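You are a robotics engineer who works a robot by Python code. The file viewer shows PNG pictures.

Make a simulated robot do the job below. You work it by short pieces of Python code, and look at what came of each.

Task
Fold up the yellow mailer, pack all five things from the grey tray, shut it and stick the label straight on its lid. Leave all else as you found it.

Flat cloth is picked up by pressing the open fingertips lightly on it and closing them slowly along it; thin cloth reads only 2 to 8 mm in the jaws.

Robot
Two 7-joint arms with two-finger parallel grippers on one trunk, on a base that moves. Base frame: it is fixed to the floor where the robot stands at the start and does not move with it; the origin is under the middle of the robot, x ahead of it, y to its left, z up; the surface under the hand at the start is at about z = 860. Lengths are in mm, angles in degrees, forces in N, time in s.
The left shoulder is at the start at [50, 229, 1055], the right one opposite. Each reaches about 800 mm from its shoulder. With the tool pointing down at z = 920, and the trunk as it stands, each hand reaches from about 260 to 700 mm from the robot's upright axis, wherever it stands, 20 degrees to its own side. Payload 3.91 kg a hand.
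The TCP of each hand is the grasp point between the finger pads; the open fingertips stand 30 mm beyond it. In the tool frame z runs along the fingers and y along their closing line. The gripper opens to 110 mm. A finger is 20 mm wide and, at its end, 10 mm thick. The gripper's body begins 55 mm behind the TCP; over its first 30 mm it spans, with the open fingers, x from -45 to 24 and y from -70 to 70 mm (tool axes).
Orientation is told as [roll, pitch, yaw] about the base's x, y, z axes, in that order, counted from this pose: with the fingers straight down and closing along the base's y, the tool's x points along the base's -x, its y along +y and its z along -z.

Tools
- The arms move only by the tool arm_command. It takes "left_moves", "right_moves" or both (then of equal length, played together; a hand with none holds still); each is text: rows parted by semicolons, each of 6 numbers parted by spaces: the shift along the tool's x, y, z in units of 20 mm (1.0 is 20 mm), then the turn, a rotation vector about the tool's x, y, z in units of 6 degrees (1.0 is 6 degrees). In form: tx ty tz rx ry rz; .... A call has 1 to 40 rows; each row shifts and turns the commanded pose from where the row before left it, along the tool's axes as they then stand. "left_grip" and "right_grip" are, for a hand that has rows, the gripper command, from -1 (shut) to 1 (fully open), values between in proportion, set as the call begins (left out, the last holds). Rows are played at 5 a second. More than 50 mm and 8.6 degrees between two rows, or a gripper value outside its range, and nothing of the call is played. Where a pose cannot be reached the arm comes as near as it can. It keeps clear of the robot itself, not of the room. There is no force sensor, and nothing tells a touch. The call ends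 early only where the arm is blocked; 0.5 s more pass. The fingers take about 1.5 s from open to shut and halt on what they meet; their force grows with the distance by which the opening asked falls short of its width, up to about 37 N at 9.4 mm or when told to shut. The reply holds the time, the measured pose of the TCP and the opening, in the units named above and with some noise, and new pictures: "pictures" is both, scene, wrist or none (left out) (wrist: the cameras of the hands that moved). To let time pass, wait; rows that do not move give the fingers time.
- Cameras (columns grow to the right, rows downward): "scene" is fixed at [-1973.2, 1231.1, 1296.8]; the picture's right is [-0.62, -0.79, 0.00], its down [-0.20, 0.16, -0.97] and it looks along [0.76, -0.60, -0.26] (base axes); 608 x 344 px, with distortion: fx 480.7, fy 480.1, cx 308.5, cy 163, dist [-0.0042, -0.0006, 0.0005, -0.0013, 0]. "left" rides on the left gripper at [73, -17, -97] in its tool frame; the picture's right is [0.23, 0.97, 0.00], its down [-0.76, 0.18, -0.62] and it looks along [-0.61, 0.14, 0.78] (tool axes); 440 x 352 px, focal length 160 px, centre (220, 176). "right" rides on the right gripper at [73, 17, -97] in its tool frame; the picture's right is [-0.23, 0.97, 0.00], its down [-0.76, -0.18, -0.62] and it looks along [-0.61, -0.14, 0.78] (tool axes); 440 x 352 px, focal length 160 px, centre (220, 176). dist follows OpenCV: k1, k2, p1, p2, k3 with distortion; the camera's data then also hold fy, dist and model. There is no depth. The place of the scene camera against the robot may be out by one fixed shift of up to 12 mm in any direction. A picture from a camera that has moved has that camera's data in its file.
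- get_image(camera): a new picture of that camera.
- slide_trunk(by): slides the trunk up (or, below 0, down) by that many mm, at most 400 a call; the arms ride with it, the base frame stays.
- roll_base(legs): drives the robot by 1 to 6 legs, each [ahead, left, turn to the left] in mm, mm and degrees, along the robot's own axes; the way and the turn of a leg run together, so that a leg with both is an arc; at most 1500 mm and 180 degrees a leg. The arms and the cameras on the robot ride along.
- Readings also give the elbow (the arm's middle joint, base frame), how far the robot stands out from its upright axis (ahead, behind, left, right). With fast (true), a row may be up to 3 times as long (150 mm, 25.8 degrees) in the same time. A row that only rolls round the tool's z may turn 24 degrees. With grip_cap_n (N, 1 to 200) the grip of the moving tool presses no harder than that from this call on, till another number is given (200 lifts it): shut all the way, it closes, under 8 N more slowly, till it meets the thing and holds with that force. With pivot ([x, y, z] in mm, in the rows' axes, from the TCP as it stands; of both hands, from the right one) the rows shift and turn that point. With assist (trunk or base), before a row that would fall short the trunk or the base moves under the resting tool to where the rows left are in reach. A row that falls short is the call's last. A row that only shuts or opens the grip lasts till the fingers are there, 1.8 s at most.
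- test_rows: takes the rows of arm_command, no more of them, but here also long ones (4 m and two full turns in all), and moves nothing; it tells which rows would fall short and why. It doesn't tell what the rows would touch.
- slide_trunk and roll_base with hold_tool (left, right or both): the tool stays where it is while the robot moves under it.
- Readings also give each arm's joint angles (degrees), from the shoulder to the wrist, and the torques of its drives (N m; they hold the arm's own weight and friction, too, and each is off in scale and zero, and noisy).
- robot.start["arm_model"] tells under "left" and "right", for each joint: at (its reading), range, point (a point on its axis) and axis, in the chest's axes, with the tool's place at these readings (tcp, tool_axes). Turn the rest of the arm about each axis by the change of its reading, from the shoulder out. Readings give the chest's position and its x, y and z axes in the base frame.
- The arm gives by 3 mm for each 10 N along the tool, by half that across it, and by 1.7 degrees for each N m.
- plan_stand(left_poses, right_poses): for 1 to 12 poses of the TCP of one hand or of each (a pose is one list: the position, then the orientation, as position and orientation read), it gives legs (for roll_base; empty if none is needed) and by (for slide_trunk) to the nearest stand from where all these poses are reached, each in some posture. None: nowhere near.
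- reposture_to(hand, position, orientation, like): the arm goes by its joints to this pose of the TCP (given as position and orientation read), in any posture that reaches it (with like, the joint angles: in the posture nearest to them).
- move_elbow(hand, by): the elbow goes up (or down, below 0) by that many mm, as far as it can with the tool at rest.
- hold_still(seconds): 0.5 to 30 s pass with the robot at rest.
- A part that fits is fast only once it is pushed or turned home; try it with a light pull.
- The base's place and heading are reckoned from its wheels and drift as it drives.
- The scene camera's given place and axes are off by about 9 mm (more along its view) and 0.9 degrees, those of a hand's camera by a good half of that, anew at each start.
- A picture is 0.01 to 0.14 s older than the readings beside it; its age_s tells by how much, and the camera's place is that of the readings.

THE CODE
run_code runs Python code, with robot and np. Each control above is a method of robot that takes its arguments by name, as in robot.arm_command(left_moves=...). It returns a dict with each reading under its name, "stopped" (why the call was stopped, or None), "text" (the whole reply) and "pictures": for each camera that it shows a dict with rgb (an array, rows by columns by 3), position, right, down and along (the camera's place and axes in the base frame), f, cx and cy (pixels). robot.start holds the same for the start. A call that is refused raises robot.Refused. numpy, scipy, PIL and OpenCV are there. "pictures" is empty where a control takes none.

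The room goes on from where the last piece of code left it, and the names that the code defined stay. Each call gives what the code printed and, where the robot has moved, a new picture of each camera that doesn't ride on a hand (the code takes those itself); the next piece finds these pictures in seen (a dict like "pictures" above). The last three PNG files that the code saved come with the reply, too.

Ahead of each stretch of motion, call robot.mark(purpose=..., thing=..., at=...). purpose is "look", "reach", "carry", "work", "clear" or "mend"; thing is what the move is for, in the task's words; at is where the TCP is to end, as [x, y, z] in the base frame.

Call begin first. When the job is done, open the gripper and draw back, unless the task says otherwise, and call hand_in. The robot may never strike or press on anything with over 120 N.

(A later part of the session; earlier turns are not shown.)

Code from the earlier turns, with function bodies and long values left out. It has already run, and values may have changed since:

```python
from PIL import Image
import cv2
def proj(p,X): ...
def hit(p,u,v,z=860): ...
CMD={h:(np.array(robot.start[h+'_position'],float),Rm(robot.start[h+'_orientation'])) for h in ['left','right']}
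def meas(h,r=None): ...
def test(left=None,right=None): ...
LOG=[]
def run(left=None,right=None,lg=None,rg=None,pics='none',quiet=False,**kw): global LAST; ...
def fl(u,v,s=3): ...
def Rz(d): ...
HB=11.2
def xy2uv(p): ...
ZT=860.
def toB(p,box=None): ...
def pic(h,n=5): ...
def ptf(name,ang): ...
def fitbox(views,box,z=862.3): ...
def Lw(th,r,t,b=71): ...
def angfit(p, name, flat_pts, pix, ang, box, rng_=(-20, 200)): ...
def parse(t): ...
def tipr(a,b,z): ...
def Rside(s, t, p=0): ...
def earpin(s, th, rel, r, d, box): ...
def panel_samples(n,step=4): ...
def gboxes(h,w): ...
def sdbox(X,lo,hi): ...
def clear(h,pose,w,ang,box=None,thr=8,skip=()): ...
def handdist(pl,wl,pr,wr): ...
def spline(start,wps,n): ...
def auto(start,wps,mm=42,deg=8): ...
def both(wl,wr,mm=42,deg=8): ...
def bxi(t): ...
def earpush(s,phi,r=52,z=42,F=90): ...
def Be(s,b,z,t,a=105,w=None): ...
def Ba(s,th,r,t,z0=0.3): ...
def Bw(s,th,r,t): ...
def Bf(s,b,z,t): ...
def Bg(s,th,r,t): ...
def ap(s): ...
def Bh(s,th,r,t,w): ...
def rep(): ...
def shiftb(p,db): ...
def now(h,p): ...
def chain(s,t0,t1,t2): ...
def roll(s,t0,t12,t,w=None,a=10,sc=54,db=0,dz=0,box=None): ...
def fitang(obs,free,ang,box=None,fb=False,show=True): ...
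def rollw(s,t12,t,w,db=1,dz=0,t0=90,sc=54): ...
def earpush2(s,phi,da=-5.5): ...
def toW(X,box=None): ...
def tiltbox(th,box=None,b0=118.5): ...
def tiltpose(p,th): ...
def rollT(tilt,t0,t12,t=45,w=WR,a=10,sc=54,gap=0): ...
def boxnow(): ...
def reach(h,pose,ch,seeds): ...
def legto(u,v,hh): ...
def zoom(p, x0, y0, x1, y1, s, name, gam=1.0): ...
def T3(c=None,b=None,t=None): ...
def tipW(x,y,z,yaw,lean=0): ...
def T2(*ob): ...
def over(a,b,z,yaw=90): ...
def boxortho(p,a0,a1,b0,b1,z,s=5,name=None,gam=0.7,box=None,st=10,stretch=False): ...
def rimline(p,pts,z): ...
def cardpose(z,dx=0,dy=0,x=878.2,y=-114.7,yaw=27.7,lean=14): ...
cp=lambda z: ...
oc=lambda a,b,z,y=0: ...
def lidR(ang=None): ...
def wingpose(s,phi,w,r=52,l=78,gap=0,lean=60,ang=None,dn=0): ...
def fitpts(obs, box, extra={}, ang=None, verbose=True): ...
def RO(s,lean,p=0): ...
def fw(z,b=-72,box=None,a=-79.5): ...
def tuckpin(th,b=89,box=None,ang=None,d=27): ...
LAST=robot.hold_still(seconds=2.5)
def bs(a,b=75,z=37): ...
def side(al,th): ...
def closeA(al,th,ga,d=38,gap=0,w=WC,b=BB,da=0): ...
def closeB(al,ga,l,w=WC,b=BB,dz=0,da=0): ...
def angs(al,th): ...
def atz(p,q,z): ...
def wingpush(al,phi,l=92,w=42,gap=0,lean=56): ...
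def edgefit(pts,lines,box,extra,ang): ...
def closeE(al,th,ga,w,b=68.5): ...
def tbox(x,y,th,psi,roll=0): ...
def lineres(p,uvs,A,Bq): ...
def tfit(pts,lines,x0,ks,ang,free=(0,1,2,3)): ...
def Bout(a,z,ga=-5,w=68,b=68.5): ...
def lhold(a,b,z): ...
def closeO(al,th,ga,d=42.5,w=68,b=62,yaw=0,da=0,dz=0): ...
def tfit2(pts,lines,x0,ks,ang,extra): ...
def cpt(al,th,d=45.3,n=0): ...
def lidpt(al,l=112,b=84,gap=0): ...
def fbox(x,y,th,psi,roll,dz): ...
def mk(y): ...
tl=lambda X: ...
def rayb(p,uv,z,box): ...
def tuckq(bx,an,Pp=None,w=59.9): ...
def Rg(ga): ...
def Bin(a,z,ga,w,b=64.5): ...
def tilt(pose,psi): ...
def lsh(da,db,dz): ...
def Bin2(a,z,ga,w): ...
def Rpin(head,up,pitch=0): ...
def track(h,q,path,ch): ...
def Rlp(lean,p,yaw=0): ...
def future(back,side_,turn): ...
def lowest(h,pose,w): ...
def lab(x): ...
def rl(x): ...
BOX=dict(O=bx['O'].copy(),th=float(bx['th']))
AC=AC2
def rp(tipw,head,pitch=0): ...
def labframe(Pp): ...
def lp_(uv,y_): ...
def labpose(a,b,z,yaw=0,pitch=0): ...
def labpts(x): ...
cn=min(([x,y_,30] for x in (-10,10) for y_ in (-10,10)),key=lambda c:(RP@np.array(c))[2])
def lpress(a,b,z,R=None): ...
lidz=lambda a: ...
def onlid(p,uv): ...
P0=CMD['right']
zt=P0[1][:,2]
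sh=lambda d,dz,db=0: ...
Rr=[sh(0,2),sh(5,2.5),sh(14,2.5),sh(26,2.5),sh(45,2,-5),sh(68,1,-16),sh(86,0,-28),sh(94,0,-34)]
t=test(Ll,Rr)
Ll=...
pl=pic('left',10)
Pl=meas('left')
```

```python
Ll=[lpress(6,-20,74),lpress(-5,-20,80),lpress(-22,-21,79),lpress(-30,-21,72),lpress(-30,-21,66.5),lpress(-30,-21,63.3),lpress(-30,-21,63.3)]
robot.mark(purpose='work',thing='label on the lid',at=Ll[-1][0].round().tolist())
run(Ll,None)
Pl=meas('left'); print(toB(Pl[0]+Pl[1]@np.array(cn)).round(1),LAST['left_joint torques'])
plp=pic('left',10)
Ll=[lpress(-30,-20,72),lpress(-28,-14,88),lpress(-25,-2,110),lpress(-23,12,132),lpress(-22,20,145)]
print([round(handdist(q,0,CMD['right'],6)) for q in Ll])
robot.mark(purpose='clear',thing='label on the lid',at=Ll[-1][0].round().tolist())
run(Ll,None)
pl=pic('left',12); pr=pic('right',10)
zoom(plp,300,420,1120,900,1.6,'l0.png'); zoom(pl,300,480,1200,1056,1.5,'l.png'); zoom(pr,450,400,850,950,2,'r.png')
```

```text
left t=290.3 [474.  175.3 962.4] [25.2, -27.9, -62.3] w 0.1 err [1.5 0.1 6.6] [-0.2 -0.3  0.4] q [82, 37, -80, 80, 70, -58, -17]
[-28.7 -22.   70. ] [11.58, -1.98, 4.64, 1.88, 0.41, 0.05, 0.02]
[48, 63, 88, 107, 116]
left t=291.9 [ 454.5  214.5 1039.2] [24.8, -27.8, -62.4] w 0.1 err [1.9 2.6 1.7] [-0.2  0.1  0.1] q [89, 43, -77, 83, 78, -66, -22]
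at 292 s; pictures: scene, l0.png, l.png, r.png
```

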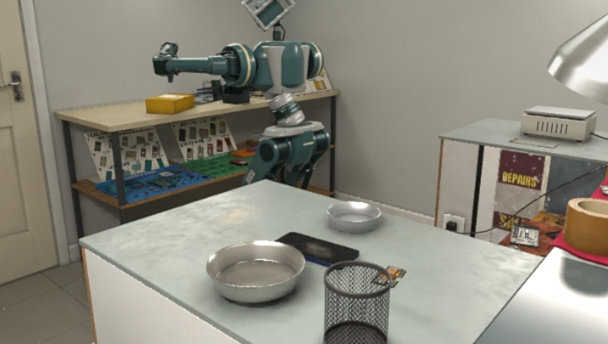

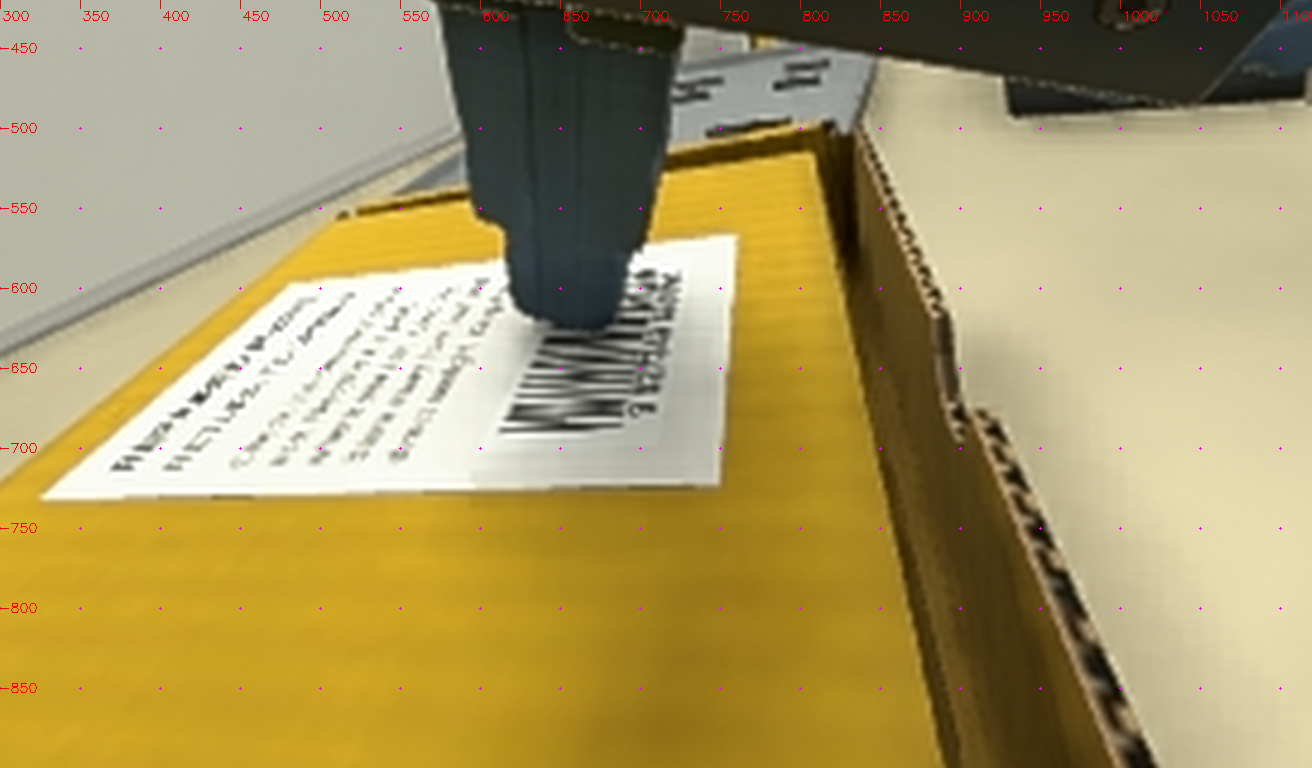

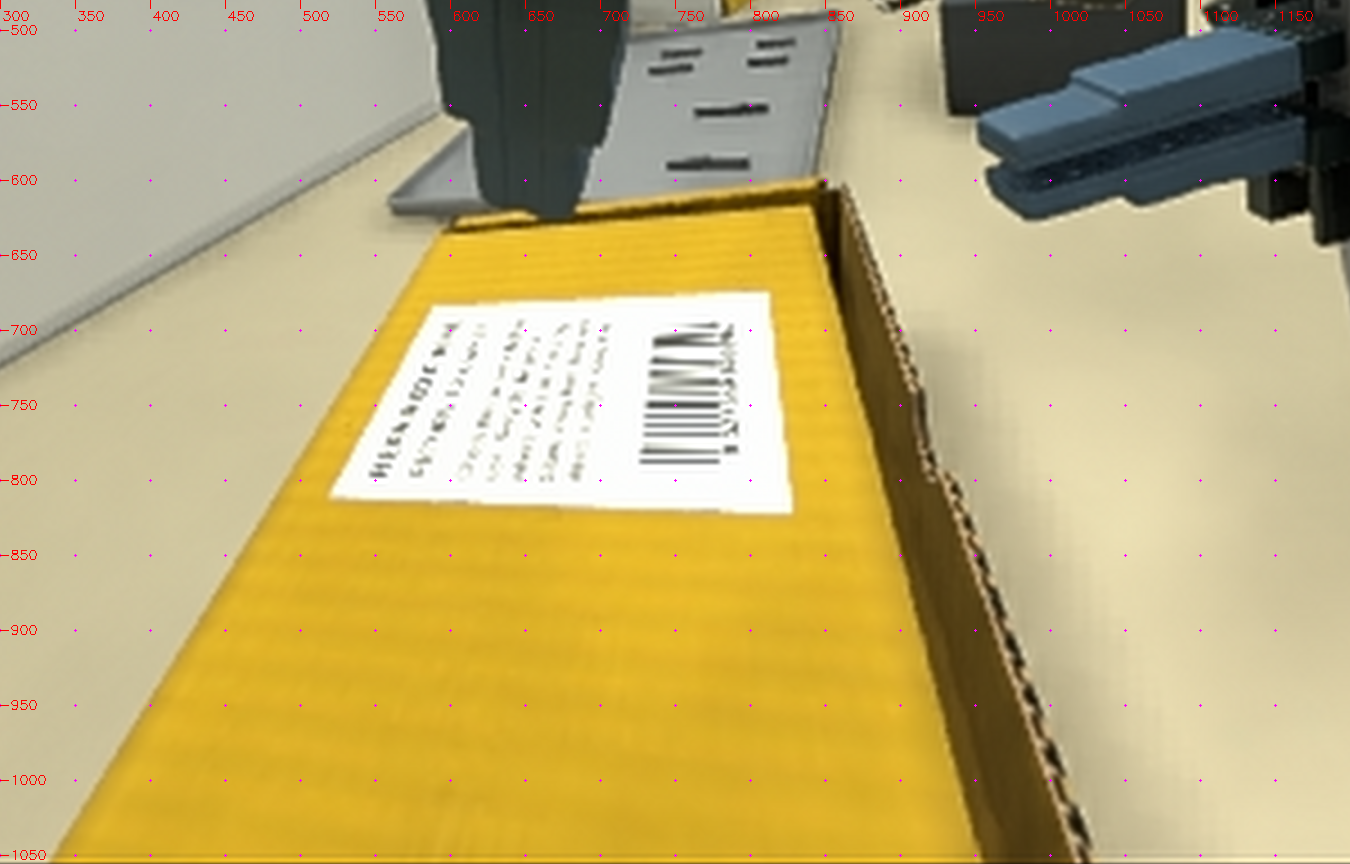

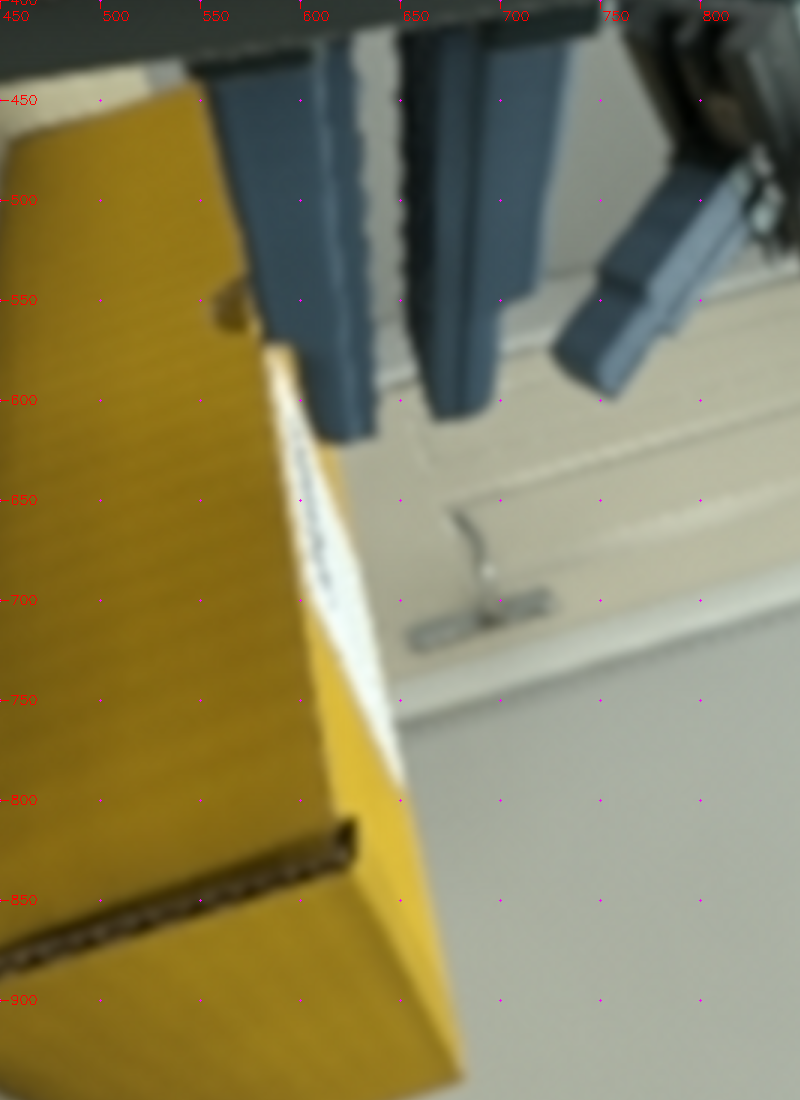

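```python
S=5; aa=100-np.arange(200*S)/S; bb=90-np.arange(215*S)/S
A_,B_=np.meshgrid(aa,bb,indexing='ij'); X=toW(np.stack([A_,B_,lidz(A_)],-1).reshape(-1,3))
uv,z=proj(pl,X); uv=uv.reshape(*A_.shape,2).astype(np.float32)
im=cv2.remap(pl['rgb'],uv[...,0],uv[...,1],cv2.INTER_CUBIC); Image.fromarray(im).save('o.png')
f=cv2.GaussianBlur(im.astype(np.float32),(0,0),2)
def edge(ch,axis,pos,rng,half=5):
    o=[]
    for t_ in np.arange(*rng,2.):
        if axis=='a':
            j=int((90-t_)*S); i0=int((100-pos-half)*S); pr_=f[i0:i0+2*half*S,j,ch]; g_=np.abs(np.gradient(pr_))**3; o.append((t_,100-(i0+(g_*np.arange(len(g_))).sum()/g_.sum())/S))
        else:
            i=int((100-t_)*S); j0=int((90-pos-half)*S); pr_=f[i,j0:j0+2*half*S,ch]; g_=np.abs(np.gradient(pr_))**3; o.append((t_,90-(j0+(g_*np.arange(len(g_))).sum()/g_.sum())/S))
    o=np.array(o); k,c=np.polyfit(o[:,0],o[:,1],1); return round(np.degrees(np.arctan(k))*(-1 if axis=='a' else 1),2),round(o[:,1].mean(),1)
print('label far',edge(2,'a',65,(-55,12),4),'near',edge(2,'a',-49,(-55,12),4),'left',edge(2,'b',16,(-42,58),4),'right',edge(2,'b',-60,(-42,58),4))
print('lid back',edge(2,'a',80,(-90,45),6),'lid front',edge(0,'a',-68,(-90,55),4))
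s=robot.get_image(camera='scene'); sc=s['pictures']['scene']; Image.fromarray(sc['rgb'][40:170,90:350]).resize((1300,650),Image.LANCZOS).save('s.png')
```

```text
label far (np.float64(-0.76), np.float64(64.5)) near (np.float64(-0.7), np.float64(-49.8)) left (np.float64(-0.59), np.float64(18.1)) right (np.float64(-0.58), np.float64(-58.1))
lid back (np.float64(-0.48), np.float64(80.6)) lid front (np.float64(-0.22), np.float64(-68.8))
at 292 s; pictures: o.png, s.png
```

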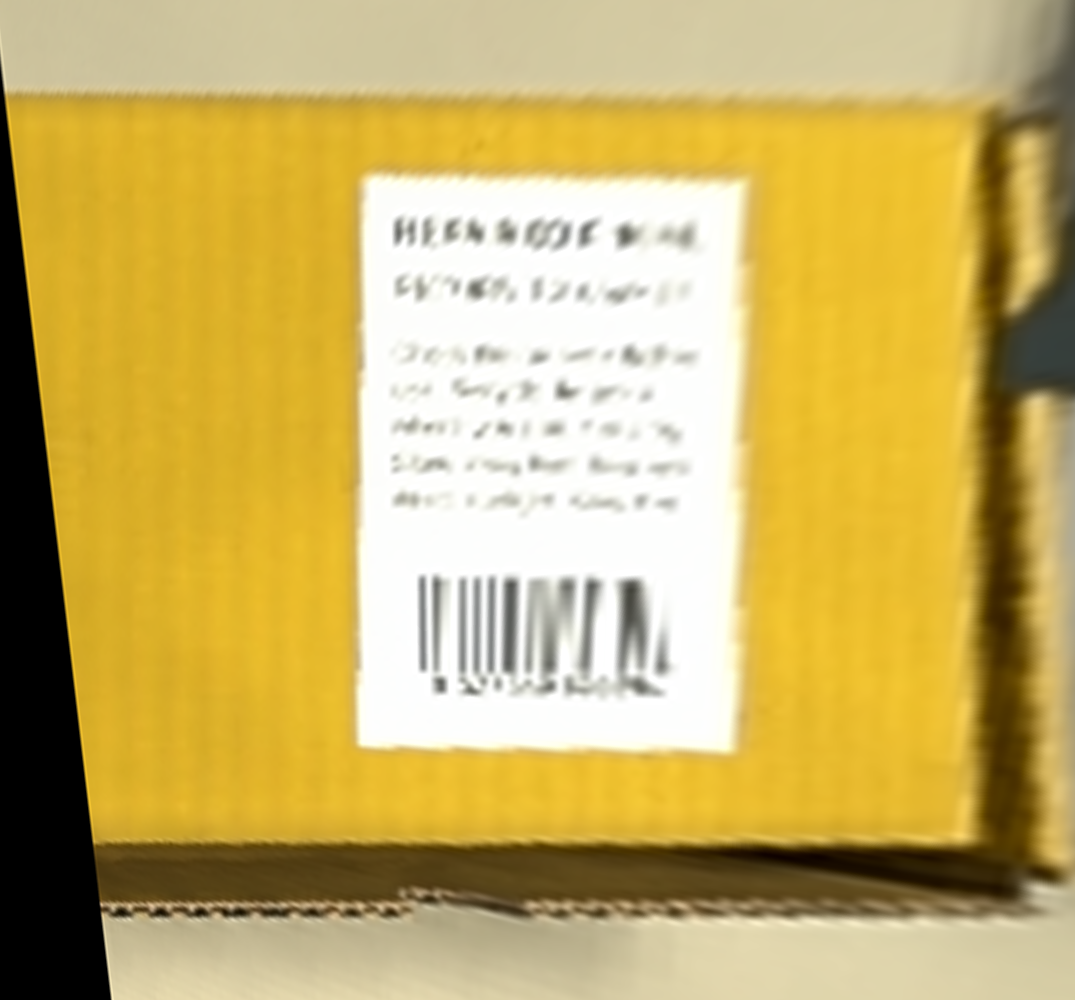

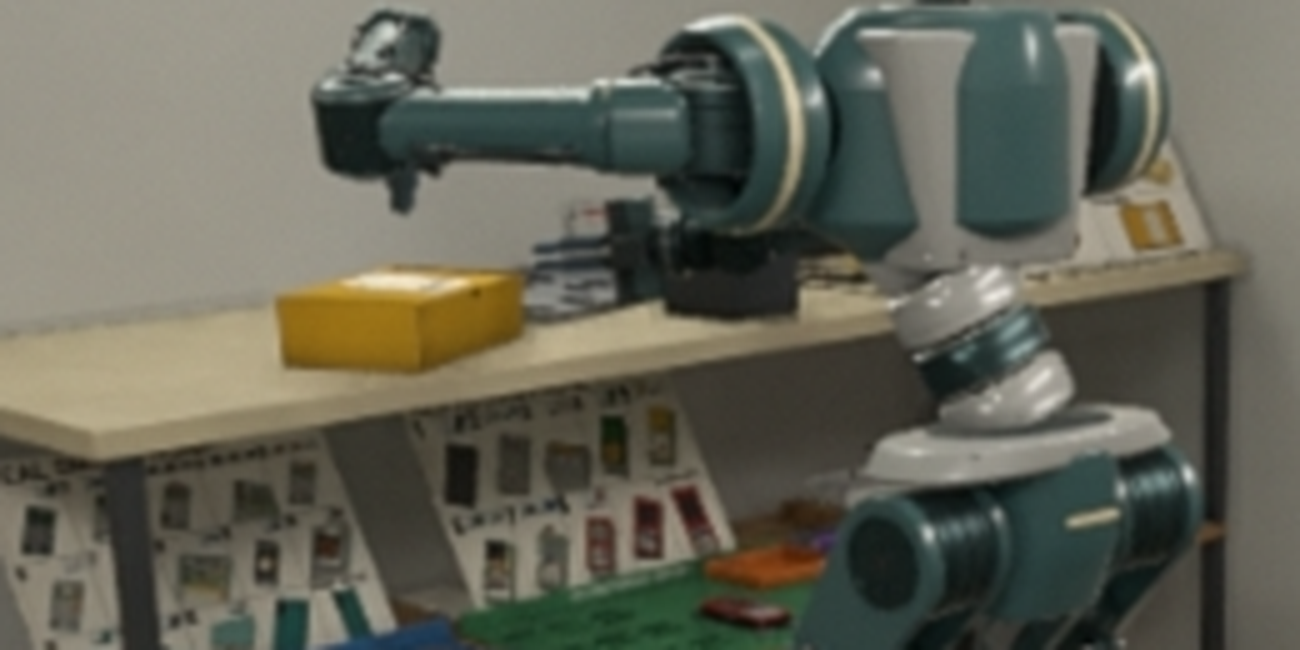

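```python
Lf=(CMD['left'][0]+Rz(HB)@[-85,45,45],CMD['left'][1]); Rf=(CMD['right'][0]+Rz(HB)@[-70,-85,55],CMD['right'][1])
Ll,Rr=both([Lf],[Rf],26,8)
print(len(Ll),[round(handdist(q,110,p,110)) for q,p in zip(Ll,Rr)],[round(lowest('right',p,110)) for p in Rr],xy2uv(Rf[0]).round())
t=test(Ll,Rr)
if 'every row' in t['text']:
    robot.mark(purpose='clear',thing='yellow mailer',at=Lf[0].round().tolist())
    run(Ll,Rr,lg=110,rg=110)
    pl=pic('left',8); pr=pic('right',8)
    zoom(pl,0,300,1320,1056,1,'l.png'); zoom(pr,0,300,1320,1056,1,'r.png')
```

```text
6 [94, 118, 143, 168, 193, 206] [896, 906, 917, 928, 938, 944] [ 353. -114. 1014.]
every row is in reach
left t=293.5 [ 361.9  239.4 1083. ] [25.1, -27.5, -62.8] w 109.9 err [ 1.5 -0.1  0.5] [ 0.1 -0.  -0.2] q [91, 58, -73, 104, 81, -74, -17]
right t=293.5 [ 369.3  -43.8 1014. ] [-85.0, -1.2, 141.6] w 109.8 err [ 1.4 -0.4 -0.3] [0.  0.2 0. ] q [82, 47, -100, 117, -26, -27, 18]
at 294 s; pictures: scene, l.png, r.png
```

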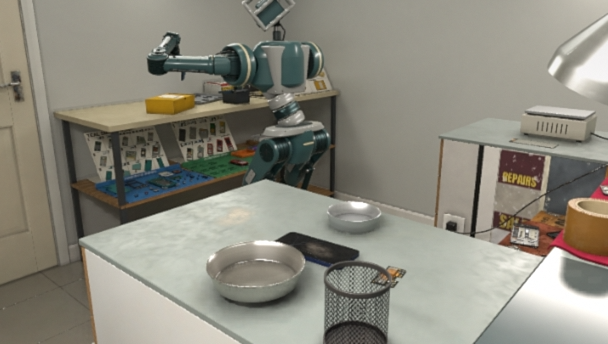

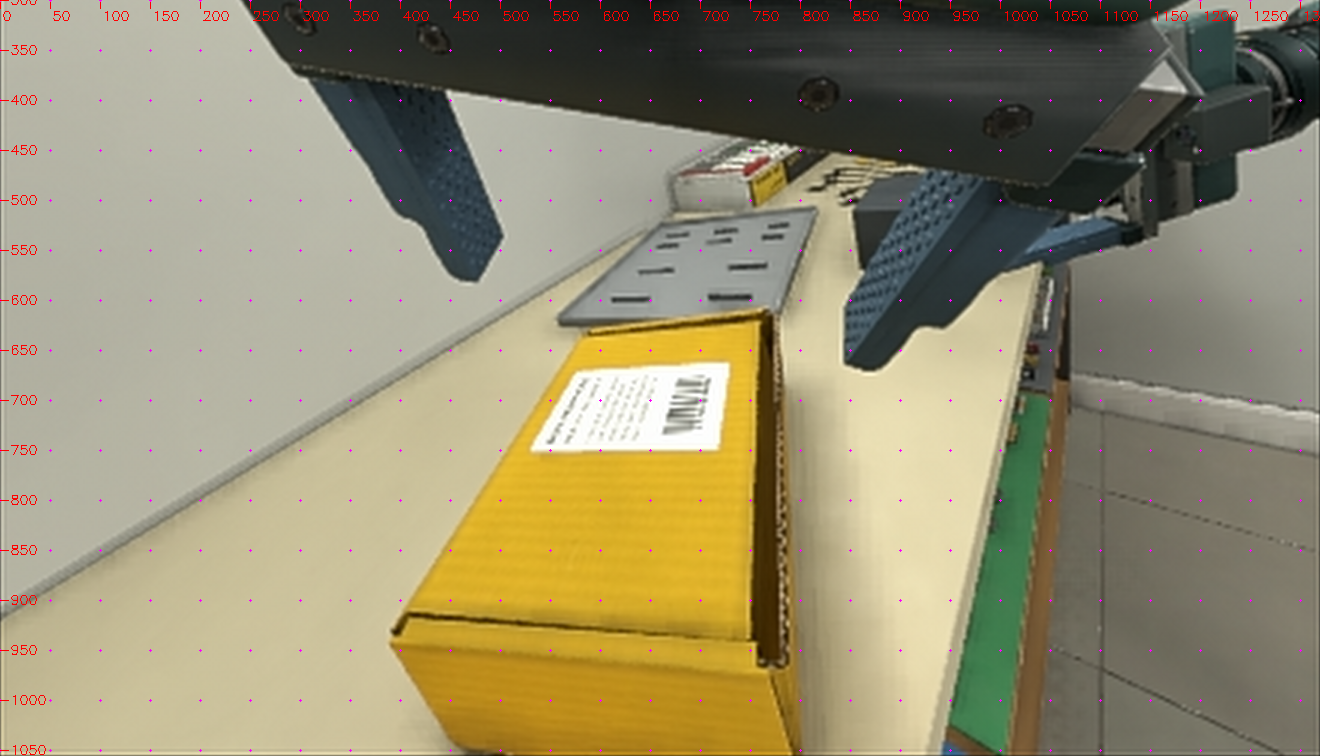

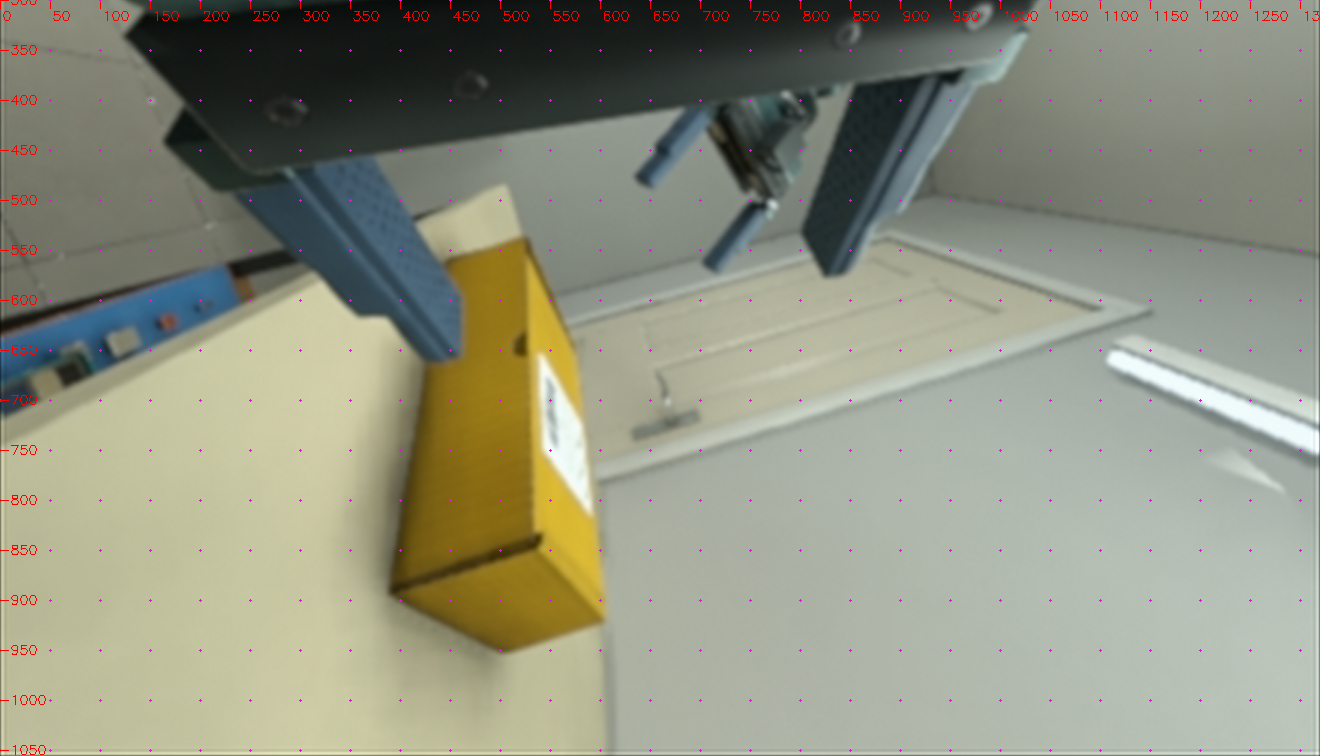

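Request:
hand_in()

```text
Handed in.
```

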